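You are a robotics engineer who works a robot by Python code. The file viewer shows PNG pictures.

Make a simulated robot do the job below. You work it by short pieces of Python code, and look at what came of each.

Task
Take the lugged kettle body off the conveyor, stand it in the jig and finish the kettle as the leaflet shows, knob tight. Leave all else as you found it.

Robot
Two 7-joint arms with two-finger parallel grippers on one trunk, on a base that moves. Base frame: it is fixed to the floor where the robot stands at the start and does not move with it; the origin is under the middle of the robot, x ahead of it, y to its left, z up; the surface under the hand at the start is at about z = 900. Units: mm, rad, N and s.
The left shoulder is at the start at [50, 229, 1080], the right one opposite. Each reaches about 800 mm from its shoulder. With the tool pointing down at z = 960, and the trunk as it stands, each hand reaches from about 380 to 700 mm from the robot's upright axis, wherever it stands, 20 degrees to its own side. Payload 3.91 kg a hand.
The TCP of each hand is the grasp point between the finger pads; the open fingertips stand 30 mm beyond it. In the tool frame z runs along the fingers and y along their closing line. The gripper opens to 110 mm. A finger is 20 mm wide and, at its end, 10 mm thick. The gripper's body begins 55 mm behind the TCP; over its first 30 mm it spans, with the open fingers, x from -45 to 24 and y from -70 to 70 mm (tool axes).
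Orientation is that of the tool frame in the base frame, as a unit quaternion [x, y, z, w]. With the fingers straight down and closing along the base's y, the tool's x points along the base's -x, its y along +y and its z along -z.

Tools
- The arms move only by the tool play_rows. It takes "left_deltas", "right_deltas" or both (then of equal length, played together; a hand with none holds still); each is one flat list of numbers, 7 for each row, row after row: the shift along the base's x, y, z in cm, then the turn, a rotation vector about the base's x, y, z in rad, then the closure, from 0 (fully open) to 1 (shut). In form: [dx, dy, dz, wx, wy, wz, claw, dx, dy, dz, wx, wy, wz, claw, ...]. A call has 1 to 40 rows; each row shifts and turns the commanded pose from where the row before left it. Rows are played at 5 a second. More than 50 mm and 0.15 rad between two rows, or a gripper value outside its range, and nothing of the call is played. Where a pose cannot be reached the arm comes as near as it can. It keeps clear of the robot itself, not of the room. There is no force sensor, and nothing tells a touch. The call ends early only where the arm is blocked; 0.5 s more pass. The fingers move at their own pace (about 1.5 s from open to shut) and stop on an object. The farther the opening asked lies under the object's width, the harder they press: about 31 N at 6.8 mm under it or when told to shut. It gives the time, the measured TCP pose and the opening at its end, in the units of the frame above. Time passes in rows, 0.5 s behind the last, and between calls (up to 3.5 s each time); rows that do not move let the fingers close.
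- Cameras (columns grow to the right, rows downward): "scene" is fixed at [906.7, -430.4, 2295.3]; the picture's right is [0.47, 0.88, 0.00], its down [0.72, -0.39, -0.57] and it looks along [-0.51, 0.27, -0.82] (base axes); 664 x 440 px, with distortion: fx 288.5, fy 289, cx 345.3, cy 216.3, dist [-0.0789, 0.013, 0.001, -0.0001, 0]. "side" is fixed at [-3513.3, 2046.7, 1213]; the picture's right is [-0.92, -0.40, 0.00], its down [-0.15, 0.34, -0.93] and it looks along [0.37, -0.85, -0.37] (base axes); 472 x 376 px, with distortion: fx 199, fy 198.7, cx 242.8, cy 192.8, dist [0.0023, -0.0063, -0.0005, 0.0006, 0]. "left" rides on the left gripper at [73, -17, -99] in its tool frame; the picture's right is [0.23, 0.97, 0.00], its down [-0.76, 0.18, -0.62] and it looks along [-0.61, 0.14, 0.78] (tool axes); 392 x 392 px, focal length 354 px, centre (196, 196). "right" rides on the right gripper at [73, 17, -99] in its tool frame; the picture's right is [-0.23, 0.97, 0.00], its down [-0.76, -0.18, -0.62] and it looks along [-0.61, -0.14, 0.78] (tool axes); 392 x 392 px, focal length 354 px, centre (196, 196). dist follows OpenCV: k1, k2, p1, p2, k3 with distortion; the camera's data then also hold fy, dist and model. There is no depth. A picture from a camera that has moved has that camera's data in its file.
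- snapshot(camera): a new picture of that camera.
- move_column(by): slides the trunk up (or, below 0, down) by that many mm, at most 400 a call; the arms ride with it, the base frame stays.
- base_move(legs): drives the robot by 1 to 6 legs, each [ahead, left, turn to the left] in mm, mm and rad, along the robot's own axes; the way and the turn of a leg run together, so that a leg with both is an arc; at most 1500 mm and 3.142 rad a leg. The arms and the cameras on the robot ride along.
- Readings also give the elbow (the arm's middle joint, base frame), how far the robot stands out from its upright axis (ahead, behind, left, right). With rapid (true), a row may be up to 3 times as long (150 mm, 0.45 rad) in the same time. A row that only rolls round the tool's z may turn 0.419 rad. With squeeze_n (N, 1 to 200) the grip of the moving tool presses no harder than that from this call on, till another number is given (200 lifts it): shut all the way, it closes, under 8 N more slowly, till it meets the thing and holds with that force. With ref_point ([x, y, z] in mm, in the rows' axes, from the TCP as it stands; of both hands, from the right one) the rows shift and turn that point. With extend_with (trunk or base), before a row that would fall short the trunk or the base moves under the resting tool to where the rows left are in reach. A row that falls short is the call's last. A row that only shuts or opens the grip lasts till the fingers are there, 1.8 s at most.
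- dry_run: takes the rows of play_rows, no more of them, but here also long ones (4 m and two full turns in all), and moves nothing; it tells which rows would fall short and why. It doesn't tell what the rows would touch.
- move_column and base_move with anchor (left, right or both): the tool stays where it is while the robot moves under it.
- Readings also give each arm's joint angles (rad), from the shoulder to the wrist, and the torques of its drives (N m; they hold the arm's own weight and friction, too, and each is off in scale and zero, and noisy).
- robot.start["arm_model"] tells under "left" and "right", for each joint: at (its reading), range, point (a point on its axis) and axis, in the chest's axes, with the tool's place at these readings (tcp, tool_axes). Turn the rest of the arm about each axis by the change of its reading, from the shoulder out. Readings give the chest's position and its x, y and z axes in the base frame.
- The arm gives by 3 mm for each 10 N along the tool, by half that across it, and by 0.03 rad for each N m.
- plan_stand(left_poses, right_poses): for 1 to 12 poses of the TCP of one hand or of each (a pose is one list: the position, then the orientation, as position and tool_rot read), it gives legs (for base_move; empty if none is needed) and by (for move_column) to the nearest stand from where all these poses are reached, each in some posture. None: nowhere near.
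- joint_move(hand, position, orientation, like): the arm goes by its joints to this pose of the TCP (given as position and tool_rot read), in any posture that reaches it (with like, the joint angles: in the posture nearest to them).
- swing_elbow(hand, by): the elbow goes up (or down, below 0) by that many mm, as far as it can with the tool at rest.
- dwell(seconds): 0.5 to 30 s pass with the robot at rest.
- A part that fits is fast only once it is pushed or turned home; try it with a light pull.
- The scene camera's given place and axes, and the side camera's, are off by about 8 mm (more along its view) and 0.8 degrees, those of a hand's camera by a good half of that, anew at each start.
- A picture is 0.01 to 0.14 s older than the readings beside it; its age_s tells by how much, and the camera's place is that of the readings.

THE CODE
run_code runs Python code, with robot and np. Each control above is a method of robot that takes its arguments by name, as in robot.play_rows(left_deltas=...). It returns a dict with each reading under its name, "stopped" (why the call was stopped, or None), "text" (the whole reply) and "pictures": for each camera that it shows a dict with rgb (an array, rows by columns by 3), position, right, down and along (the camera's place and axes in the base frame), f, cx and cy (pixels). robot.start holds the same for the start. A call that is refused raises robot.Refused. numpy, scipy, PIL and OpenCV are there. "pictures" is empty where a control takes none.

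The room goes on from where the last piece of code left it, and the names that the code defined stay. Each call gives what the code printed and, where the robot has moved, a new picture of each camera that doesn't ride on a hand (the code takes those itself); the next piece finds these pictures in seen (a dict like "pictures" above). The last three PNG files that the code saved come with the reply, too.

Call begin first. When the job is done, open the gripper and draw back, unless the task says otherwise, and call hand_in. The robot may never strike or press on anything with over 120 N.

Request:
begin()

```text
The code runs in /workdir/runs/start0.
t: 0.0
left_position: [350.1, -20.5, 1110.5]
left_tool_rot: [0.0, 1.0, 0.0, 0.0]
left_width: 109.8
left_joint angles: [1.829, 0.122, -1.133, 1.62, 1.88, -2.011, 1.625]
left_joint torques: [12.32, 1.2, 5.25, -0.9, 0.11, 0.01, -0.01]
left_elbow: [345.8, 251.1, 1164.7]
right_position: [363.7, -383.3, 1185.9]
right_tool_rot: [0.0, 1.0, 0.0, 0.0]
right_width: 110.0
right_joint angles: [-0.127, 2.239, 0.545, 1.578, -0.871, 1.866, -2.794]
right_joint torques: [6.01, 8.71, 4.35, -3.43, 0.08, -0.01, -0.05]
right_elbow: [91.3, -463.1, 1274.0]
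trunk travel left (down, up): [-300.0, 203.0]
robot x, y, heading: [-2.7, -0.3, -0.002]
stands out: [413.0, 295.0, 310.0, 537.0]
chest position: [0.1, -0.5, 1079.9]
chest axes: [[1.0, 0.0, 0.0], [0.0, 1.0, 0.0], [0.0, 0.0, 1.0]]
at 0 s; pictures: scene, side
```

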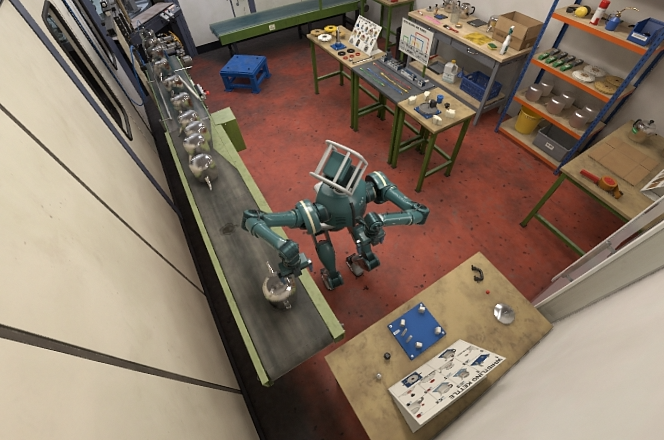

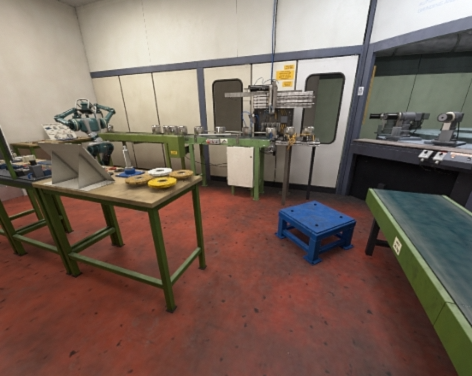

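```python
from PIL import Image
import cv2, os
print(robot.start.keys())
print(robot.start['arm_model'])
def save(a,name,s=1):
    im=Image.fromarray(np.asarray(a).astype(np.uint8))
    if s!=1: im=im.resize((int(im.width*s),int(im.height*s)),Image.LANCZOS)
    im.save(name)
sc=robot.start['pictures']['scene']
print({k:v for k,v in sc.items() if k!='rgb'})
save(sc['rgb'][230:440,240:570],'sc.png',4)
l=robot.snapshot(camera='left');r=robot.snapshot(camera='right')
print(l['text'])
save(l['pictures']['left']['rgb'],'l.png',2);save(r['pictures']['right']['rgb'],'r.png',2)
```

```text
dict_keys(['stopped', 'text', 't', 'left_position', 'left_tool_rot', 'left_width', 'left_joint angles', 'left_joint torques', 'left_elbow', 'right_position', 'right_tool_rot', 'right_width', 'right_joint angles', 'right_joint torques', 'right_elbow', 'trunk travel left (down, up)', 'robot x, y, heading', 'stands out', 'chest position', 'chest axes', 'pictures', 'arm_model'])
{'left': {'at': [1.82893, 0.12217, -1.13254, 1.62054, 1.87937, -2.0101, 1.62525], 'range': [[-1.15192, 2.96706], [-0.40143, 2.56563], [-2.56563, 2.56563], [0.03491, 2.51327], [-2.86234, 2.86234], [-2.00713, 2.00713], [-3.00197, 3.00197]], 'point': [[50.0, 164.6, 0.0], [50.0, 229.0, 0.0], [139.2, 240.3, 23.6], [347.5, 248.8, 87.3], [361.9, 163.6, 133.7], [351.8, -20.8, 220.4], [351.8, -20.8, 165.4]], 'axis': [[0.0, -1.0, 0.0], [-0.2553, 0.0, 0.9669], [-0.9597, -0.1218, -0.2534], [0.2812, -0.4212, -0.8623], [0.0493, 0.9037, -0.4253], [-0.9985, 0.0545, 0.0], [0.0, 0.0, 1.0]], 'slides': [False, False, False, False, False, False, False], 'tcp': [351.8, -20.8, 30.4], 'tool_axes': [[-1.0, 0.0, 0.0], [0.0, 1.0, 0.0], [0.0, 0.0, -1.0]]}, 'right': {'at': [-0.12671, 2.23891, 0.54419, 1.5783, -0.87022, 1.86541, -2.79357], 'range': [[-1.15192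, 2.96706], [-0.40143, 2.56563], [-2.56563, 2.56563], [0.03491, 2.51327], [-2.86234, 2.86234], [-2.00713, 2.00713], [-3.00197, 3.00197]], 'point': [[50.0, -164.6, 0.0], [50.0, -229.0, 0.0], [57.3, -302.0, 57.2], [92.3, -465.9, 196.4], [180.3, -450.2, 236.6], [363.8, -383.6, 295.9], [363.8, -383.6, 240.9]], 'axis': [[0.0, -1.0, 0.0], [-0.992, 0.0, 0.1263], [0.0782, -0.785, 0.6145], [-0.4288, 0.53, 0.7316], [0.8994, 0.3266, 0.2905], [-0.3414, 0.9399, 0.0003], [0.0001, 0.0003, -1.0]], 'slides': [False, False, False, False, False, False, False], 'tcp': [363.8, -383.6, 105.9], 'tool_axes': [[-1.0, -0.0004, -0.0001], [-0.0004, 1.0, 0.0003], [0.0001, 0.0003, -1.0]]}}
{'position': array([ 906.7, -430.4, 2295.3]), 'right': array([0.4749, 0.8801, 0.    ]), 'down': array([ 0.7203, -0.3886, -0.5746]), 'along': array([-0.5057,  0.2729, -0.8184]), 'f': 288.5, 'cx': 345.3, 'cy': 216.3, 'fy': 289.0, 'dist': array([-0.0789,  0.013 ,  0.001 , -0.0001,  0.    ]), 'model': 'radial', 'age_s': 0.084}
taken
at 0 s; pictures: sc.png, l.png, r.png
```

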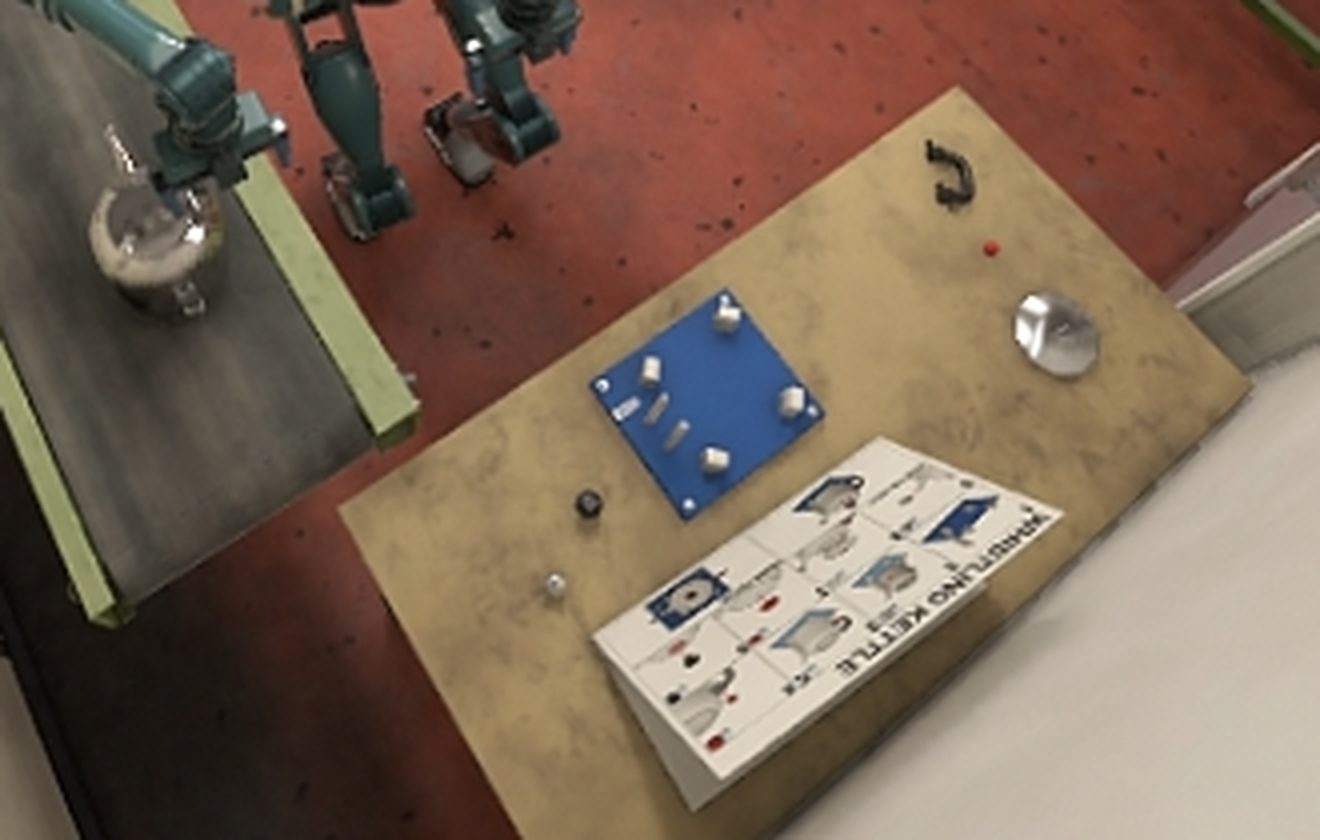

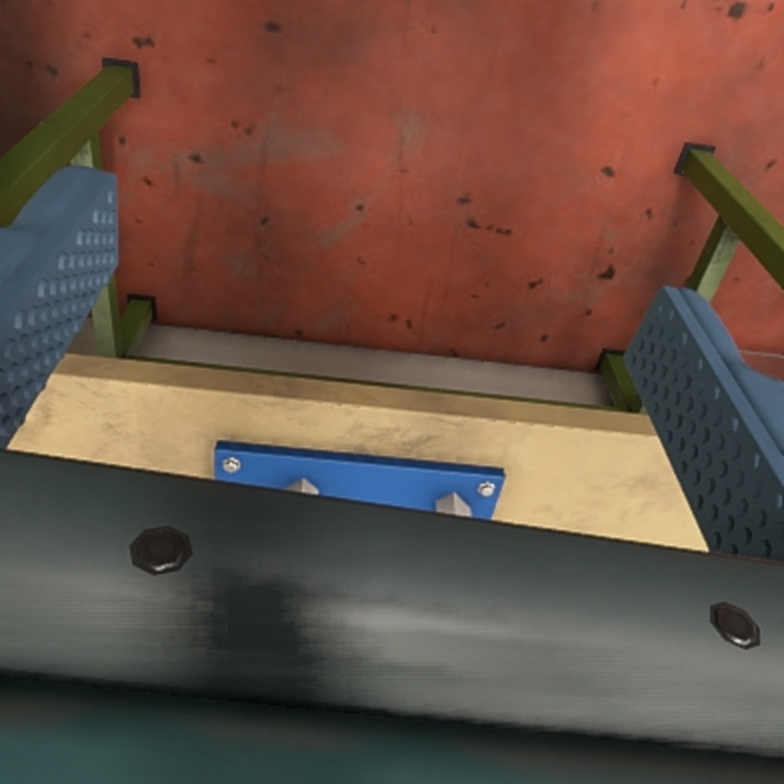

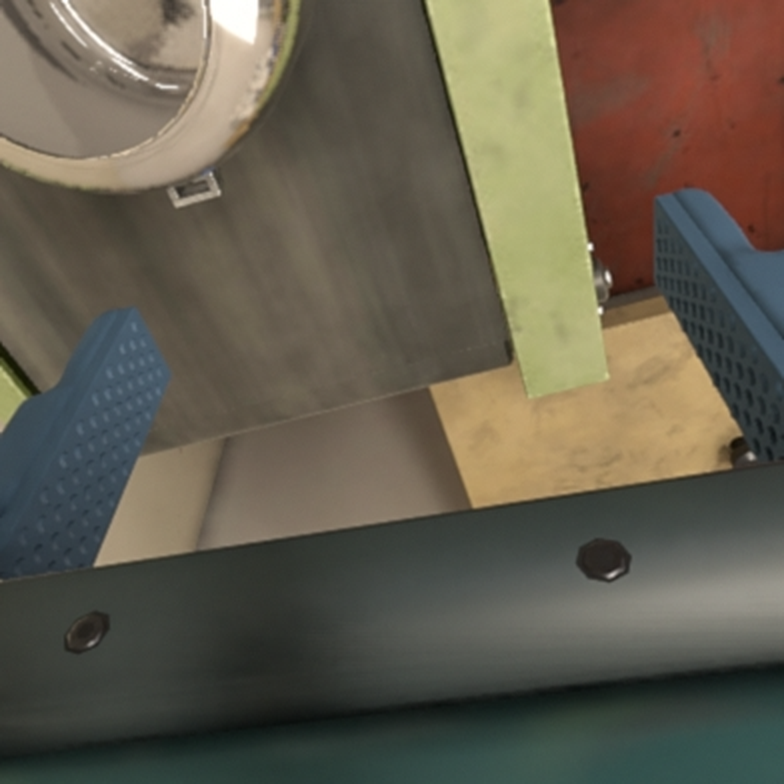

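```python
from scipy.spatial.transform import Rotation as Rot
np.set_printoptions(precision=2,suppress=True,linewidth=160)
def ray(c,u,v):
    f=c['f'];fy=c.get('fy',f)
    if 'dist' in c and c['dist'] is not None:
        K=np.array([[f,0,c['cx']],[0,fy,c['cy']],[0,0,1.]])
        x,y=cv2.undistortPoints(np.array([[[u,v]]],float),K,np.array(c['dist'],float))[0,0]
    else: x,y=(u-c['cx'])/f,(v-c['cy'])/fy
    d=np.array(c['along'])+x*np.array(c['right'])+y*np.array(c['down'])
    return np.array(c['position'],float),d/np.linalg.norm(d)
def onz(c,u,v,z):
    p,d=ray(c,u,v);return p+d*(z-p[2])/d[2]
def proj(c,P):
    P=np.atleast_2d(P)-np.array(c['position'])
    x=P@c['right']/(P@c['along']);y=P@c['down']/(P@c['along'])
    if 'dist' in c and c['dist'] is not None:
        k1,k2,p1,p2,k3=c['dist'];r2=x*x+y*y;g=1+k1*r2+k2*r2*r2+k3*r2**3
        x,y=x*g+2*p1*x*y+p2*(r2+2*x*x),y*g+p1*(r2+2*y*y)+2*p2*x*y
    return np.stack([x*c['f']+c['cx'],y*c.get('fy',c['f'])+c['cy']],1)
def tri(*obs):
    A=np.zeros((3,3));b=np.zeros(3);R=[]
    for c,u,v in obs:
        p,d=ray(c,u,v);M=np.eye(3)-np.outer(d,d);A+=M;b+=M@p;R.append((p,M))
    X=np.linalg.solve(A,b)
    return X,np.array([np.linalg.norm(M@(X-p)) for p,M in R])
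L0=l['pictures']['left'];R0=r['pictures']['right']
print({k:v for k,v in L0.items() if k!='rgb'})
S=lambda u,v:(sc,240+u/4-.375,230+v/4-.375)
print(tri(S(602,385),(L0,116,232)))
print(tri(S(725,298),(L0,243,244.5)))
print(tri(S(378,432),(R0,264,198)))
print(tri(S(416,410),(R0,303,188)))
print(tri(S(190,307),(R0,98,100)))
for z in (750,800,850,900):
  print(z)
  for n,p in dict(c1=(340,510),c2=(958,88),c3=(1252,382),jig=(708,405),knob=(588,504),thing=(555,585),handle=(955,178),red=(991,248),lid=(1056,335),lf1=(594,636),lf2=(880,436),kettle=(160,250)).items():
    print(' ',n,onz(*S(*p),z))
```

```text
{'position': array([ 277.7,  -37.1, 1208.9]), 'right': array([-0.23,  0.97, -0.  ]), 'down': array([0.76, 0.18, 0.62]), 'along': array([ 0.61,  0.14, -0.78]), 'f': 354.5, 'cx': 196.0, 'cy': 196.0, 'age_s': 0.085}
(array([684.44, -63.87, 813.61]), array([7.56, 7.56]))
(array([670.71, 139.69, 808.03]), array([7.52, 7.52]))
(array([ 619.48, -339.75,  895.51]), array([5.68, 5.68]))
(array([ 617.82, -286.57,  890.44]), array([3.43, 3.43]))
(array([ 405.17, -476.86,  974.19]), array([9.59, 9.59]))
750
  c1 [ 650.26 -408.04  750.  ]
  c2 [573.42 681.71 750.  ]
  c3 [1111.37  729.59  750.  ]
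  jig [765.14  66.5  750.  ]
  knob [ 790.7  -134.74  750.  ]
  thing [ 848.89 -218.68  750.  ]
  handle [682.93 573.54 750.  ]
  red [789.01 545.02 750.  ]
  lid [926.47 537.23 750.  ]
  lf1 [ 917.98 -207.22  750.  ]
  lf2 [906.74 238.47 750.  ]
  kettle [ 231.25 -481.46  750.  ]
800
  c1 [ 658.56 -408.76  800.  ]
  c2 [584.2  645.73 800.  ]
  c3 [1104.75  692.05  800.  ]
  jig [769.72  50.42 800.  ]
  knob [ 794.45 -144.3   800.  ]
  thing [ 850.77 -225.53  800.  ]
  handle [690.17 541.05 800.  ]
  red [792.82 513.46 800.  ]
  lid [925.83 505.92 800.  ]
  lf1 [ 917.62 -214.44  800.  ]
  lf2 [906.74 216.83 800.  ]
  kettle [ 253.11 -479.81  800.  ]
850
  c1 [ 666.85 -409.49  850.  ]
  c2 [594.99 609.74 850.  ]
  c3 [1098.13  654.52  850.  ]
  jig [774.3   34.34 850.  ]
  knob [ 798.2  -153.87  850.  ]
  thing [ 852.64 -232.38  850.  ]
  handle [697.41 508.57 850.  ]
  red [796.63 481.9  850.  ]
  lid [925.19 474.62 850.  ]
  lf1 [ 917.25 -221.66  850.  ]
  lf2 [906.74 195.18 850.  ]
  kettle [ 274.96 -478.16  850.  ]
900
  c1 [ 675.15 -410.21  900.  ]
  c2 [605.77 573.76 900.  ]
  c3 [1091.51  616.99  900.  ]
  jig [778.88  18.27 900.  ]
  knob [ 801.96 -163.44  900.  ]
  thing [ 854.51 -239.23  900.  ]
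  handle [704.65 476.09 900.  ]
  red [800.44 450.34 900.  ]
  lid [924.55 443.31 900.  ]
  lf1 [ 916.89 -228.88  900.  ]
  lf2 [906.74 173.54 900.  ]
  kettle [ 296.82 -476.5   900.  ]
at 0 s; pictures: none, as the robot has not moved
```

```python
import json
st=dict(robot.start)
claw={'left':0.,'right':0.}
def upd(o):
    global st
    for k,v in o.items():
        if k not in('pictures','text'): st[k]=v
    if o.get('stopped'): print('STOPPED:',o['stopped'])
    return o
def pose(h): return np.array(st[h+'_position'],float),Rot.from_quat(st[h+'_tool_rot'])
RD=Rot.from_quat([0,1,0,0])
def Rz(d): return Rot.from_euler('z',d,degrees=True)
def Ry(d): return Rot.from_euler('y',d,degrees=True)
def Rx(d): return Rot.from_euler('x',d,degrees=True)
def mkrows(p0,R0,p1,R1,c,step=30,ang=0.12,n=None):
    dp=np.array(p1,float)-p0;w=(R1*R0.inv()).as_rotvec()
    if n is None: n=max(1,int(np.ceil(max(np.linalg.norm(dp)/step,np.linalg.norm(w)/ang))))
    return [list(dp/n/10)+list(w/n)+[c] for i in range(n)]
def play(h,rows,**kw):
    o=None
    for i in range(0,len(rows),40):
        o=upd(robot.play_rows(**{h+'_deltas':[float(x) for r_ in rows[i:i+40] for x in r_]},**kw))
        if o.get('stopped'): break
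    return o
def rep(h):
    p,R=pose(h);print(h,'p',p,'x',R.apply([1,0,0]),'y',R.apply([0,1,0]),'z',R.apply([0,0,1]),'w',st[h+'_width'],'q',np.array(st[h+'_joint angles']),'t',st['t'])
def go(h,p=None,R=None,c=None,step=30,ang=0.12,quiet=False,**kw):
    p0,R0=pose(h)
    if p is None:p=p0
    if R is None:R=R0
    if c is not None: claw[h]=c
    o=play(h,mkrows(p0,R0,p,R,claw[h],step,ang),**kw)
    if not quiet: rep(h)
    return o
def dry(h,p,R):
    p0,R0=pose(h)
    rows=mkrows(p0,R0,p,R,claw[h],45,0.14)
    o=robot.dry_run(**{h+'_deltas':[float(x) for r_ in rows for x in r_]});print(o['text']);return o
P={}
def snap(h,name=None,s=2,flip=False):
    o=upd(robot.snapshot(camera=h));c=o['pictures'][h]
    if name:
        P[name]=c;a=c['rgb']
        if flip:a=a[::-1,::-1]
        save(a,name+'.png',s)
    return c
Rl=Ry(-25)*RD
print(Rl.apply([0,0,1]))
dry('left',[640,30,1130],Rl)
go('left',[640,30,1130],Rl)
snap('left','lf1',3,True)
```

```text
[ 0.42  0.   -0.91]
every row is in reach
left p [ 643.    29.7 1129. ] x [-0.9   0.   -0.43] y [ 0.01  1.   -0.  ] z [ 0.43 -0.01 -0.9 ] w 109.8 q [ 1.97 -0.03 -1.55  0.64  1.54 -1.55  0.66] t 2.6
at 3 s; pictures: scene, side, lf1.png
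```

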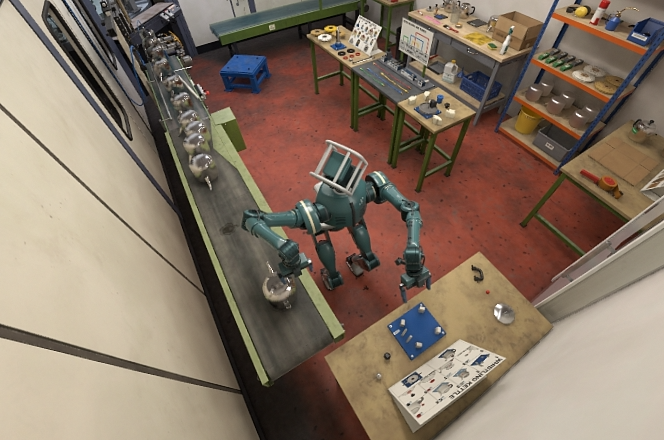

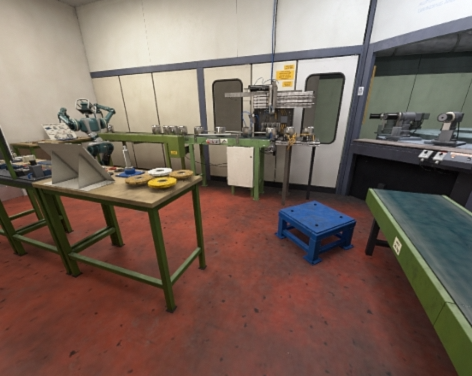

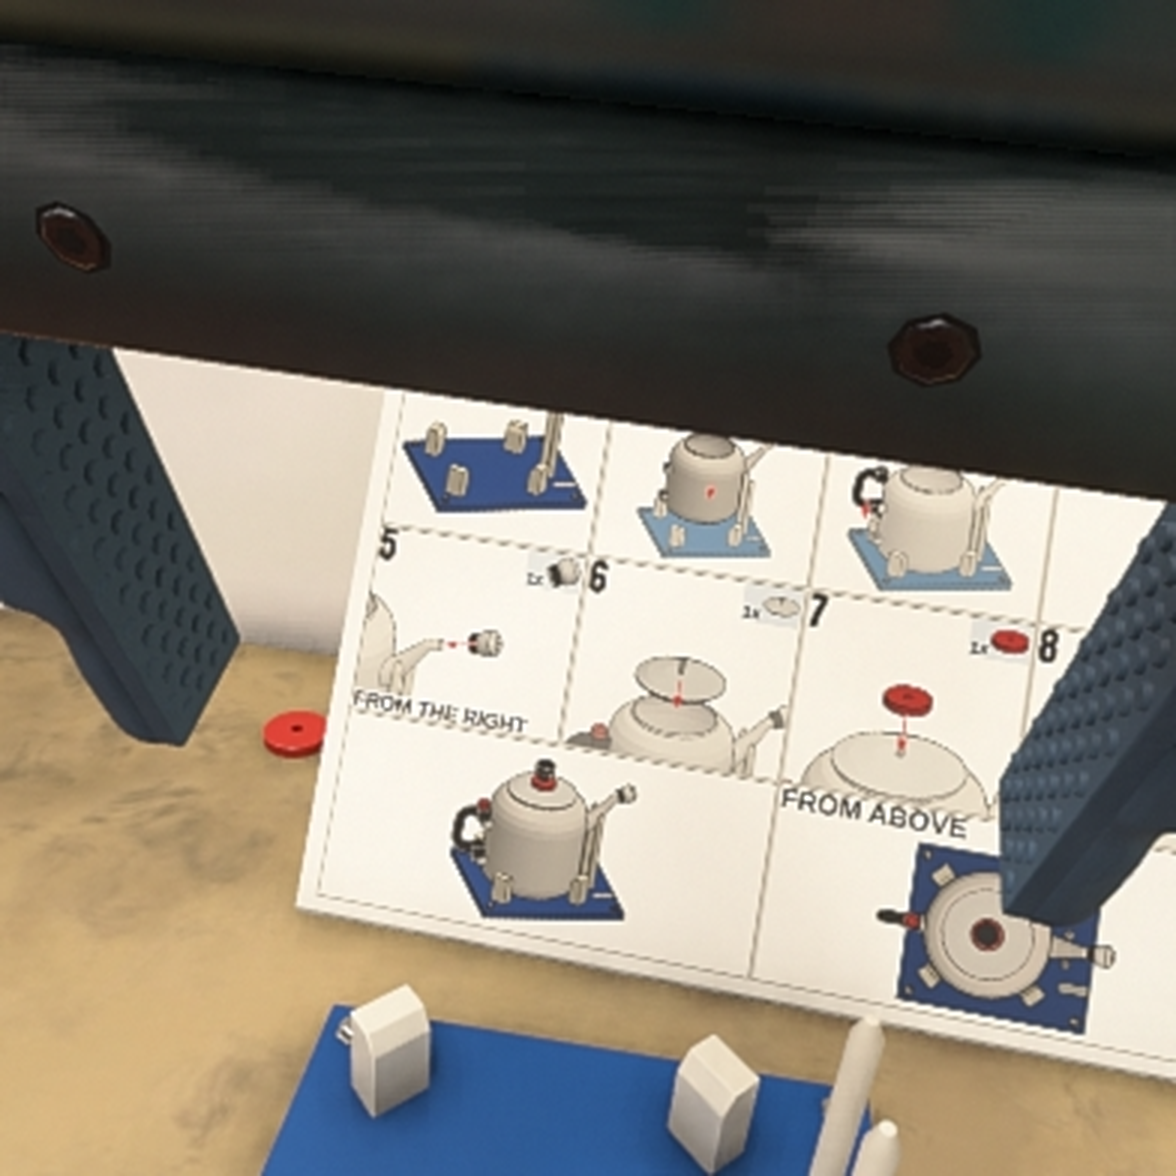

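```python
Rl=Ry(-42)*RD
go('left',[720,30,1130],Rl)
snap('left','lf2',3,True)
go('left',[720,-60,1130],Rl)
snap('left','lf3',3,True)
```

```text
left p [ 718.7   28.9 1130.4] x [-0.75  0.   -0.67] y [-0.  1.  0.] z [ 0.67  0.   -0.75] w 109.8 q [ 1.91 -0.21 -1.57  0.25  1.39 -1.23  0.49] t 3.9
left p [ 717.    20.  1129.5] x [-0.75  0.   -0.67] y [-0.  1.  0.] z [ 0.67  0.   -0.75] w 109.8 q [ 1.91 -0.25 -1.57  0.21  1.38 -1.23  0.49] t 4.6
at 5 s; pictures: scene, side, lf2.png, lf3.png
```

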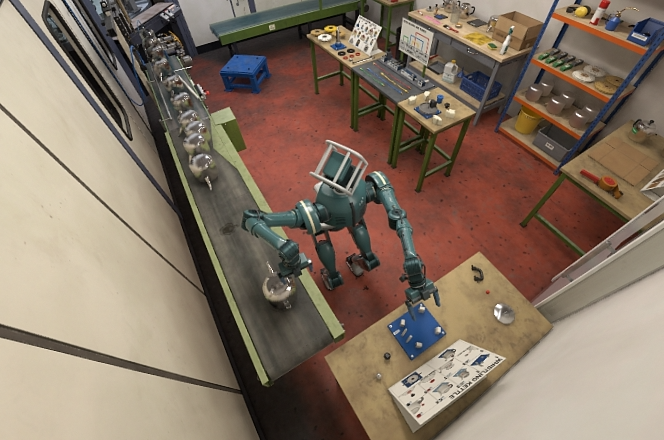

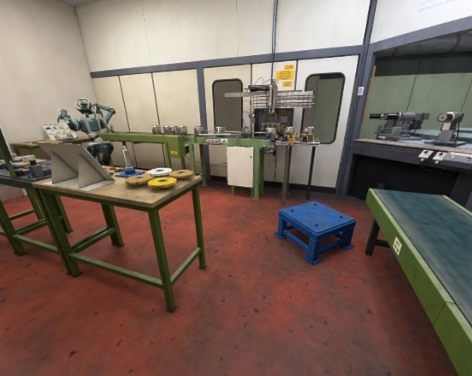

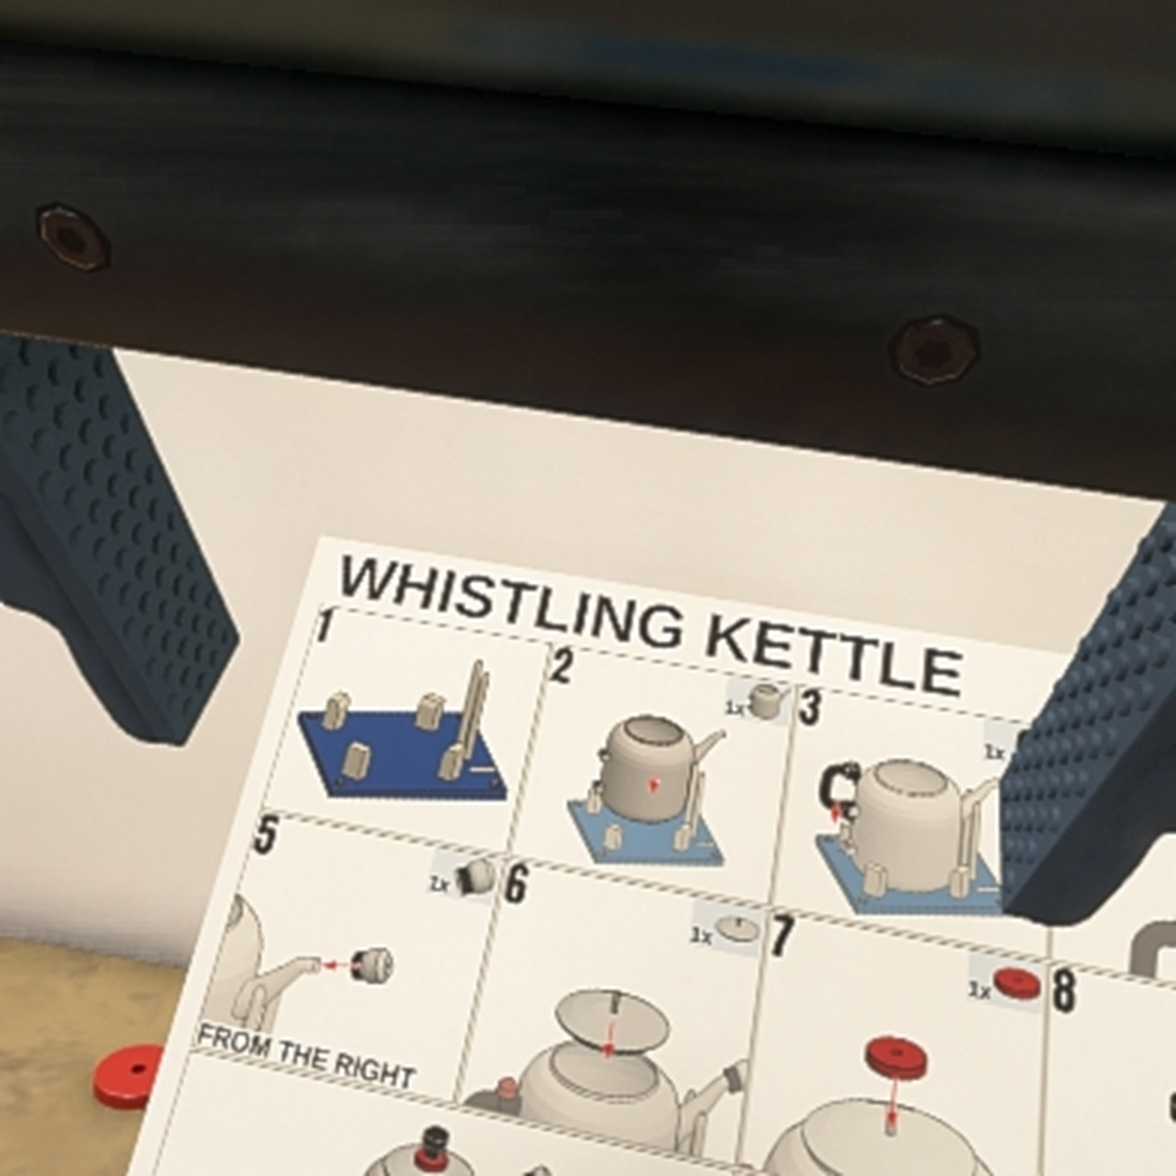

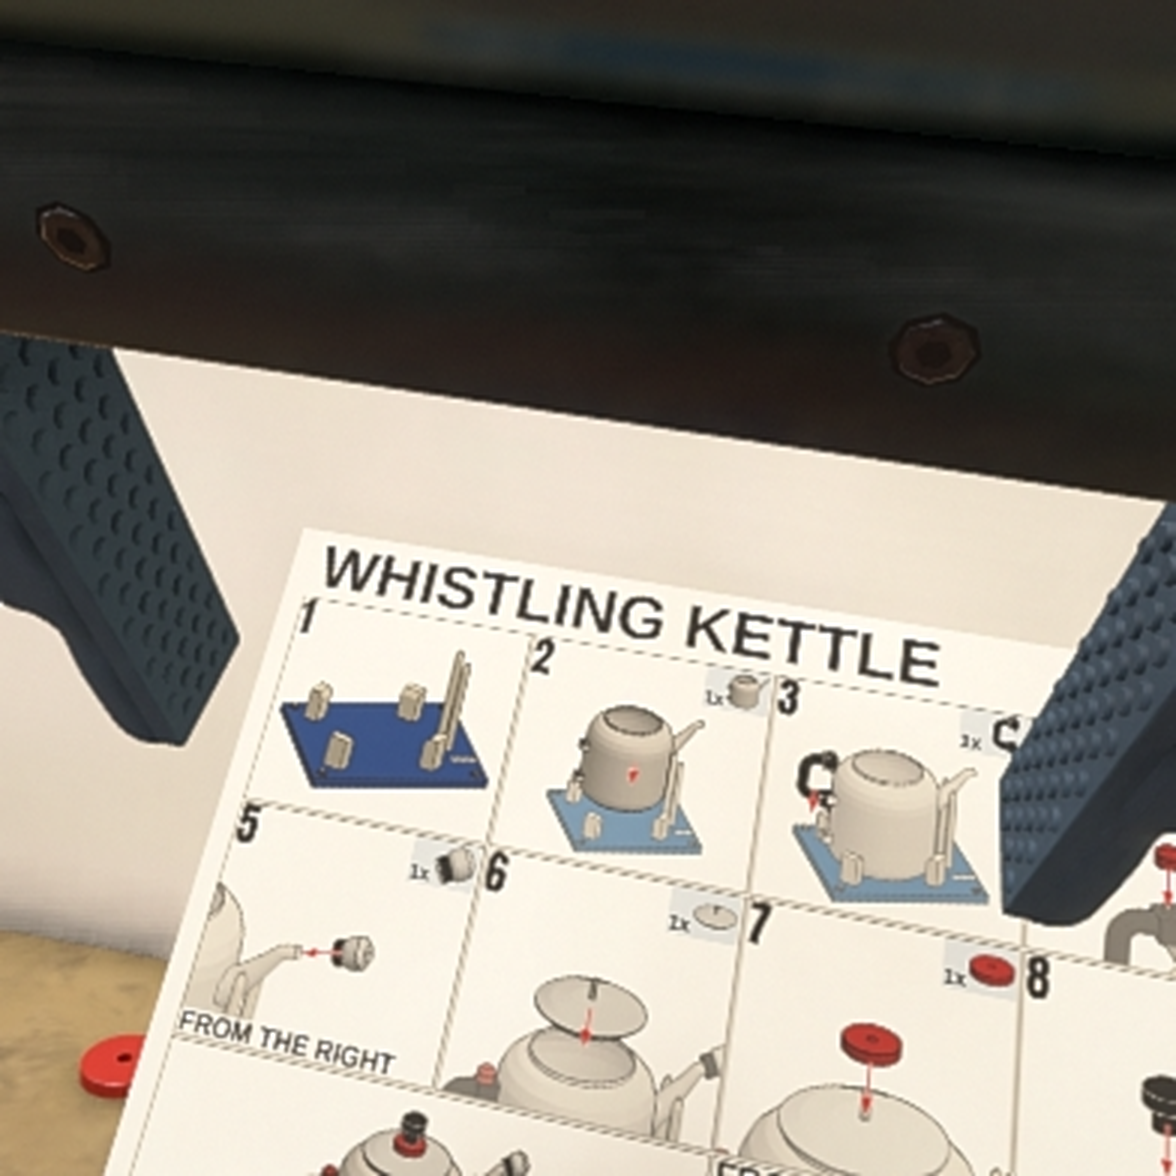

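```python
_upd=upd
def upd(o):
    _upd(o)
    t=o.get('text','')
    ex=[ln for ln in t.split('\n') if not any(ln.startswith(k) for k in ('t:','left_','right_','trunk travel','robot x','stands out','chest ','taken'))]
    if ex and any(e.strip() for e in ex): print('>>',' | '.join(ex)[:600])
    return o
go('left',[560,30,1130],Rl)
o=upd(robot.base_move(legs=[[200,0,0]]));print(o['text'])
go('left',[800,-90,1100],Ry(-42)*RD)
snap('left','lf4',3,True)
go('left',[790,-90,1030],Ry(-35)*RD)
snap('left','lf5',3,True)
```

```text
>> left joints allow a turn about the tool's z of: [4.189, -1.745]
left p [ 560.1   31.6 1130.7] x [-0.74 -0.   -0.67] y [-0.01  1.    0.  ] z [ 0.67  0.01 -0.74] w 109.8 q [ 2.1   0.3  -1.66  1.51  1.38 -1.42  1.24] t 6.4
t: 8.4
left_position: [754.8, 28.1, 1130.2]
left_tool_rot: [0.001, 0.933, 0.001, 0.359]
left_width: 109.8
left_joint angles: [2.1, 0.304, -1.656, 1.511, 1.379, -1.417, 1.232]
left_joint torques: [13.6, 1.53, 5.26, -2.24, -0.55, 0.21, -0.03]
left_elbow: [508.4, 301.7, 1233.0]
right_position: [558.5, -385.0, 1186.3]
right_tool_rot: [0.002, 1.0, 0.0, 0.0]
right_width: 110.0
right_joint angles: [-0.127, 2.239, 0.545, 1.578, -0.871, 1.866, -2.794]
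right_joint torques: [5.95, 8.27, 4.33, -3.35, 0.08, -0.04, -0.03]
right_elbow: [286.3, -465.8, 1275.3]
trunk travel left (down, up): [-300.0, 203.0]
robot x, y, heading: [195.8, -0.7, -0.004]
stands out: [587.0, 295.0, 363.0, 537.0]
chest position: [196.0, -0.1, 1080.5]
chest axes: [[1.0, -0.0031, 0.0003], [0.0031, 1.0, 0.0], [-0.0003, 0.0, 1.0]]
>> left joints allow a turn about the tool's z of: [4.189, -1.92]
left p [ 800.5  -89.1 1100.4] x [-0.74  0.   -0.67] y [-0.  1.  0.] z [ 0.67  0.   -0.74] w 109.8 q [ 1.99 -0.12 -1.67  0.99  1.34 -1.36  1.16] t 9.8
>> left joints allow a turn about the tool's z of: [4.189, -1.745]
left p [ 790.6  -89.6 1029.9] x [-0.82 -0.   -0.57] y [-0.  1. -0.] z [ 0.57 -0.   -0.82] w 109.8 q [ 1.89 -0.1  -1.7   1.04  1.36 -1.34  1.2 ] t 10.9
at 11 s; pictures: scene, side, lf4.png, lf5.png
```

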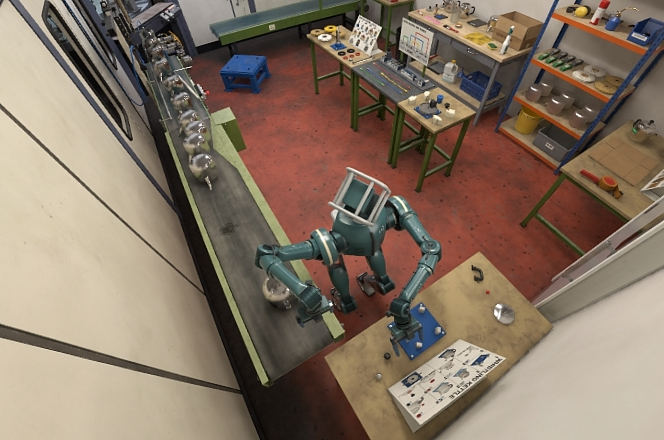

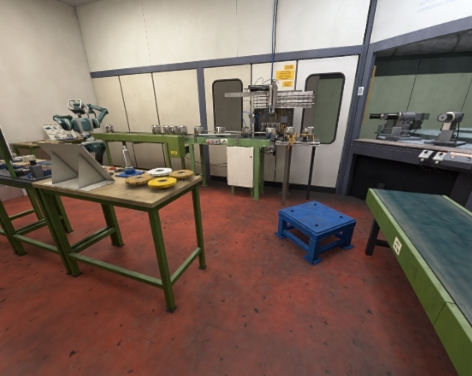

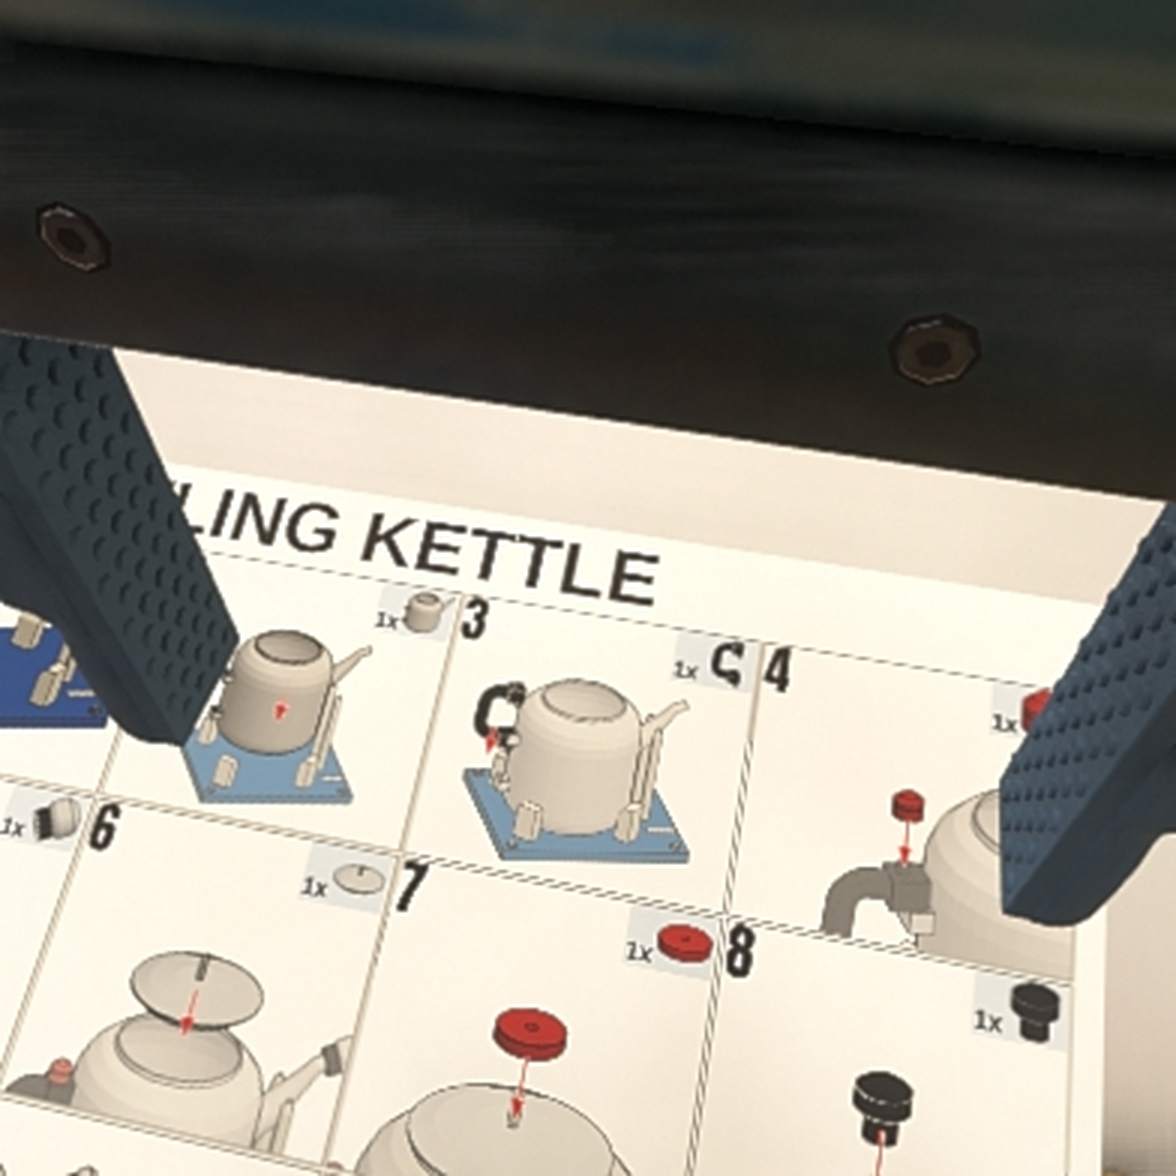

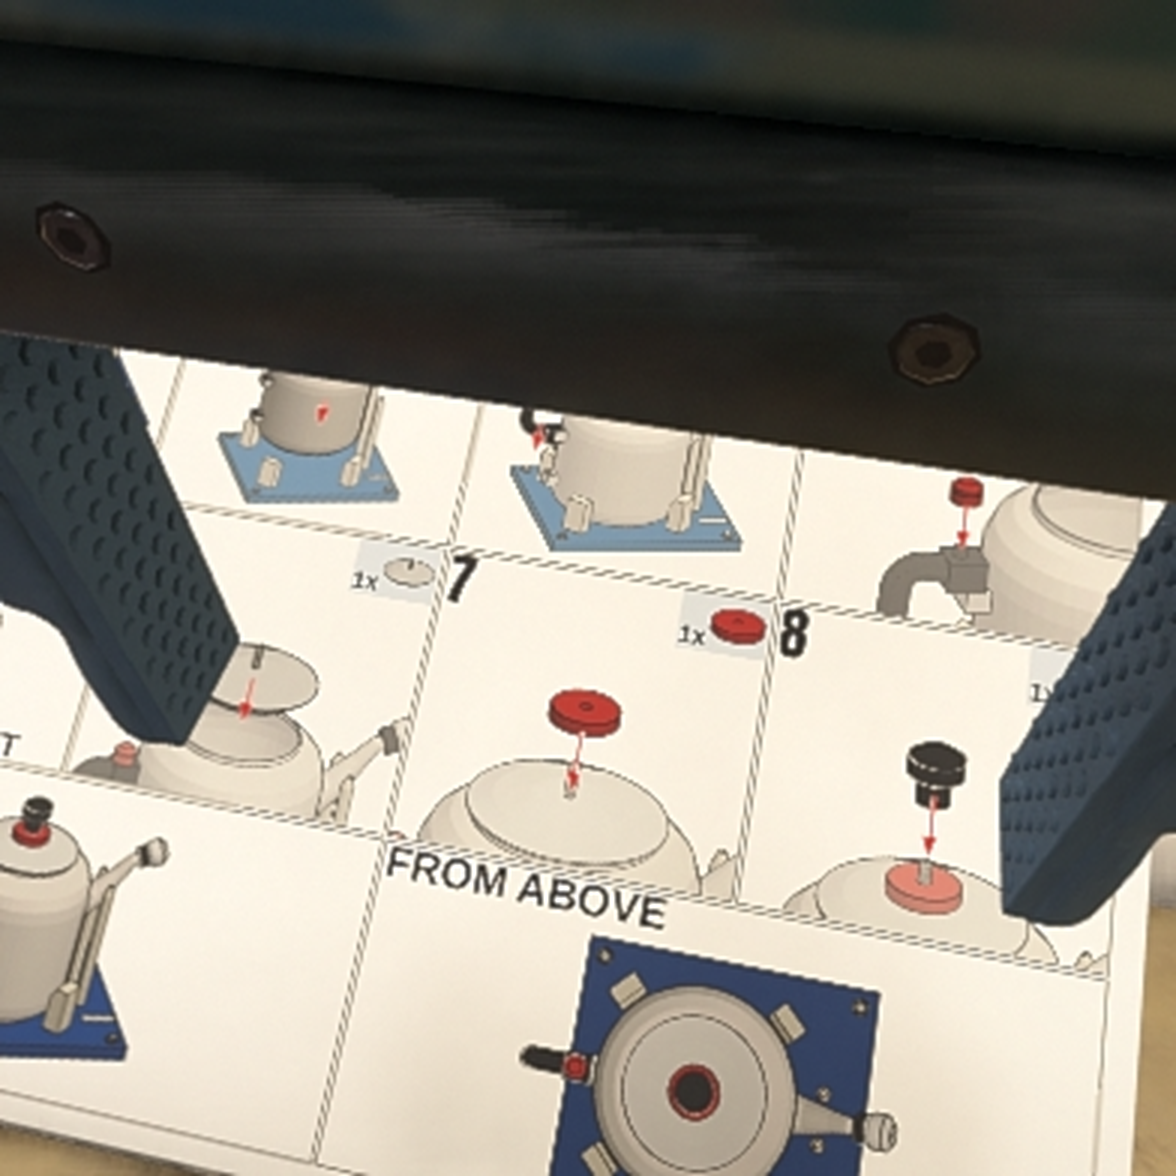

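```python
c1,c2=P['lf4'],P['lf5']
F=lambda c,u,v,s=3:(c,391-(u/s-.5+.5/s),391-(v/s-.5+.5/s))
for a,b in (((908,805),(966,492)),((531,1027),(585,707)),((685,940),(737,624)),((883,1090),(935,757))):
    print(tri(F(c1,*a),F(c2,*b)))
print(tri(F(P['lf1'],297,732),F(P['lf2'],139,1070)))
print(tri(F(P['lf1'],908,697),F(P['lf2'],896,1053)))
```

```text
(array([1009.6 , -167.64, 1016.31]), array([0.19, 0.19]))
(array([961.3 , -67.77, 943.36]), array([0.04, 0.04]))
(array([ 979.64, -107.13,  971.25]), array([0.07, 0.07]))
(array([ 965.58, -168.66,  947.37]), array([0.15, 0.15]))
(array([1033.2 ,  259.57,  799.32]), array([0.11, 0.11]))
(array([932.87, -63.9 , 960.19]), array([0.44, 0.44]))
at 11 s; pictures: none, as the robot has not moved
```

```python
CAM={'left':dict(p=np.array([73,-17,-99.]),r=np.array([.23,.97,0]),d=np.array([-.76,.18,-.62]),a=np.array([-.61,.14,.78])),
     'right':dict(p=np.array([73,17,-99.]),r=np.array([-.23,.97,0]),d=np.array([-.76,-.18,-.62]),a=np.array([-.61,-.14,.78]))}
def lookpose(h,T,R,dist,uv=(196,110)):
    k=CAM[h];d=k['a']+k['r']*(uv[0]-196)/354.5+k['d']*(uv[1]-196)/354.5;d/=np.linalg.norm(d)
    return np.array(T,float)-R.apply(k['p']+dist*d)
def look(h,T,R,dist,name,s=3,flip=True,uv=(196,110),**kw):
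    p=lookpose(h,T,R,dist,uv)
    go(h,p,R,**kw);e=np.linalg.norm(pose(h)[0]-p)
    if e>4:print('short by',e)
    return snap(h,name,s,flip)
def upd(o):
    _upd(o)
    t=o.get('text','')
    ex=[ln for ln in t.split('\n') if not any(ln.startswith(k) for k in ('t:','left_','right_','trunk travel','robot x','stands out','chest ','taken','left joints allow','right joints allow'))]
    if ex and any(e.strip() for e in ex): print('>>',' | '.join(ex)[:600])
    return o
Rl=Ry(-30)*RD
print(lookpose('left',[1010,-110,1015],Rl,210))
look('left',[1012,-110,1020],Rl,200,'lf6')
look('left',[1012,0,1020],Rl,200,'lf7')
look('left',[925,90,880],Rl,220,'lf8')
```

```text
[ 952.33 -112.69 1086.93]
>> left hand out of reach, approached as far as the arm can: row 3 (row 3: joint 2 at its end (1 is at the shoulder); short by 13.0 mm and 0.0 rad)
left p [ 851.2  -95.5 1048.8] x [-0.84 -0.   -0.55] y [-0.  1. -0.] z [ 0.55  0.   -0.84] w 109.8 q [ 1.83 -0.41 -1.63  0.29  1.41 -1.31  0.74] t 11.8
short by 118.47271184943796
>> left hand out of reach, approached as far as the arm can: row 1 (row 1: joint 2 at its end (1 is at the shoulder); short by 19.0 mm and 0.017 rad)
left p [ 854.8  -91.7 1050. ] x [-0.83 -0.   -0.55] y [-0.  1. -0.] z [ 0.55  0.   -0.83] w 109.8 q [ 1.83 -0.43 -1.63  0.26  1.42 -1.31  0.71] t 12.4
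short by 144.86866142675316
left p [858.1  84.8 956.8] x [-0.87  0.   -0.5 ] y [ 0.  1. -0.] z [ 0.5  -0.   -0.87] w 109.8 q [ 1.69  0.29 -1.65  1.12  1.29 -1.24  0.9 ] t 14.3
at 14 s; pictures: scene, side, lf6.png, lf7.png, lf8.png
```

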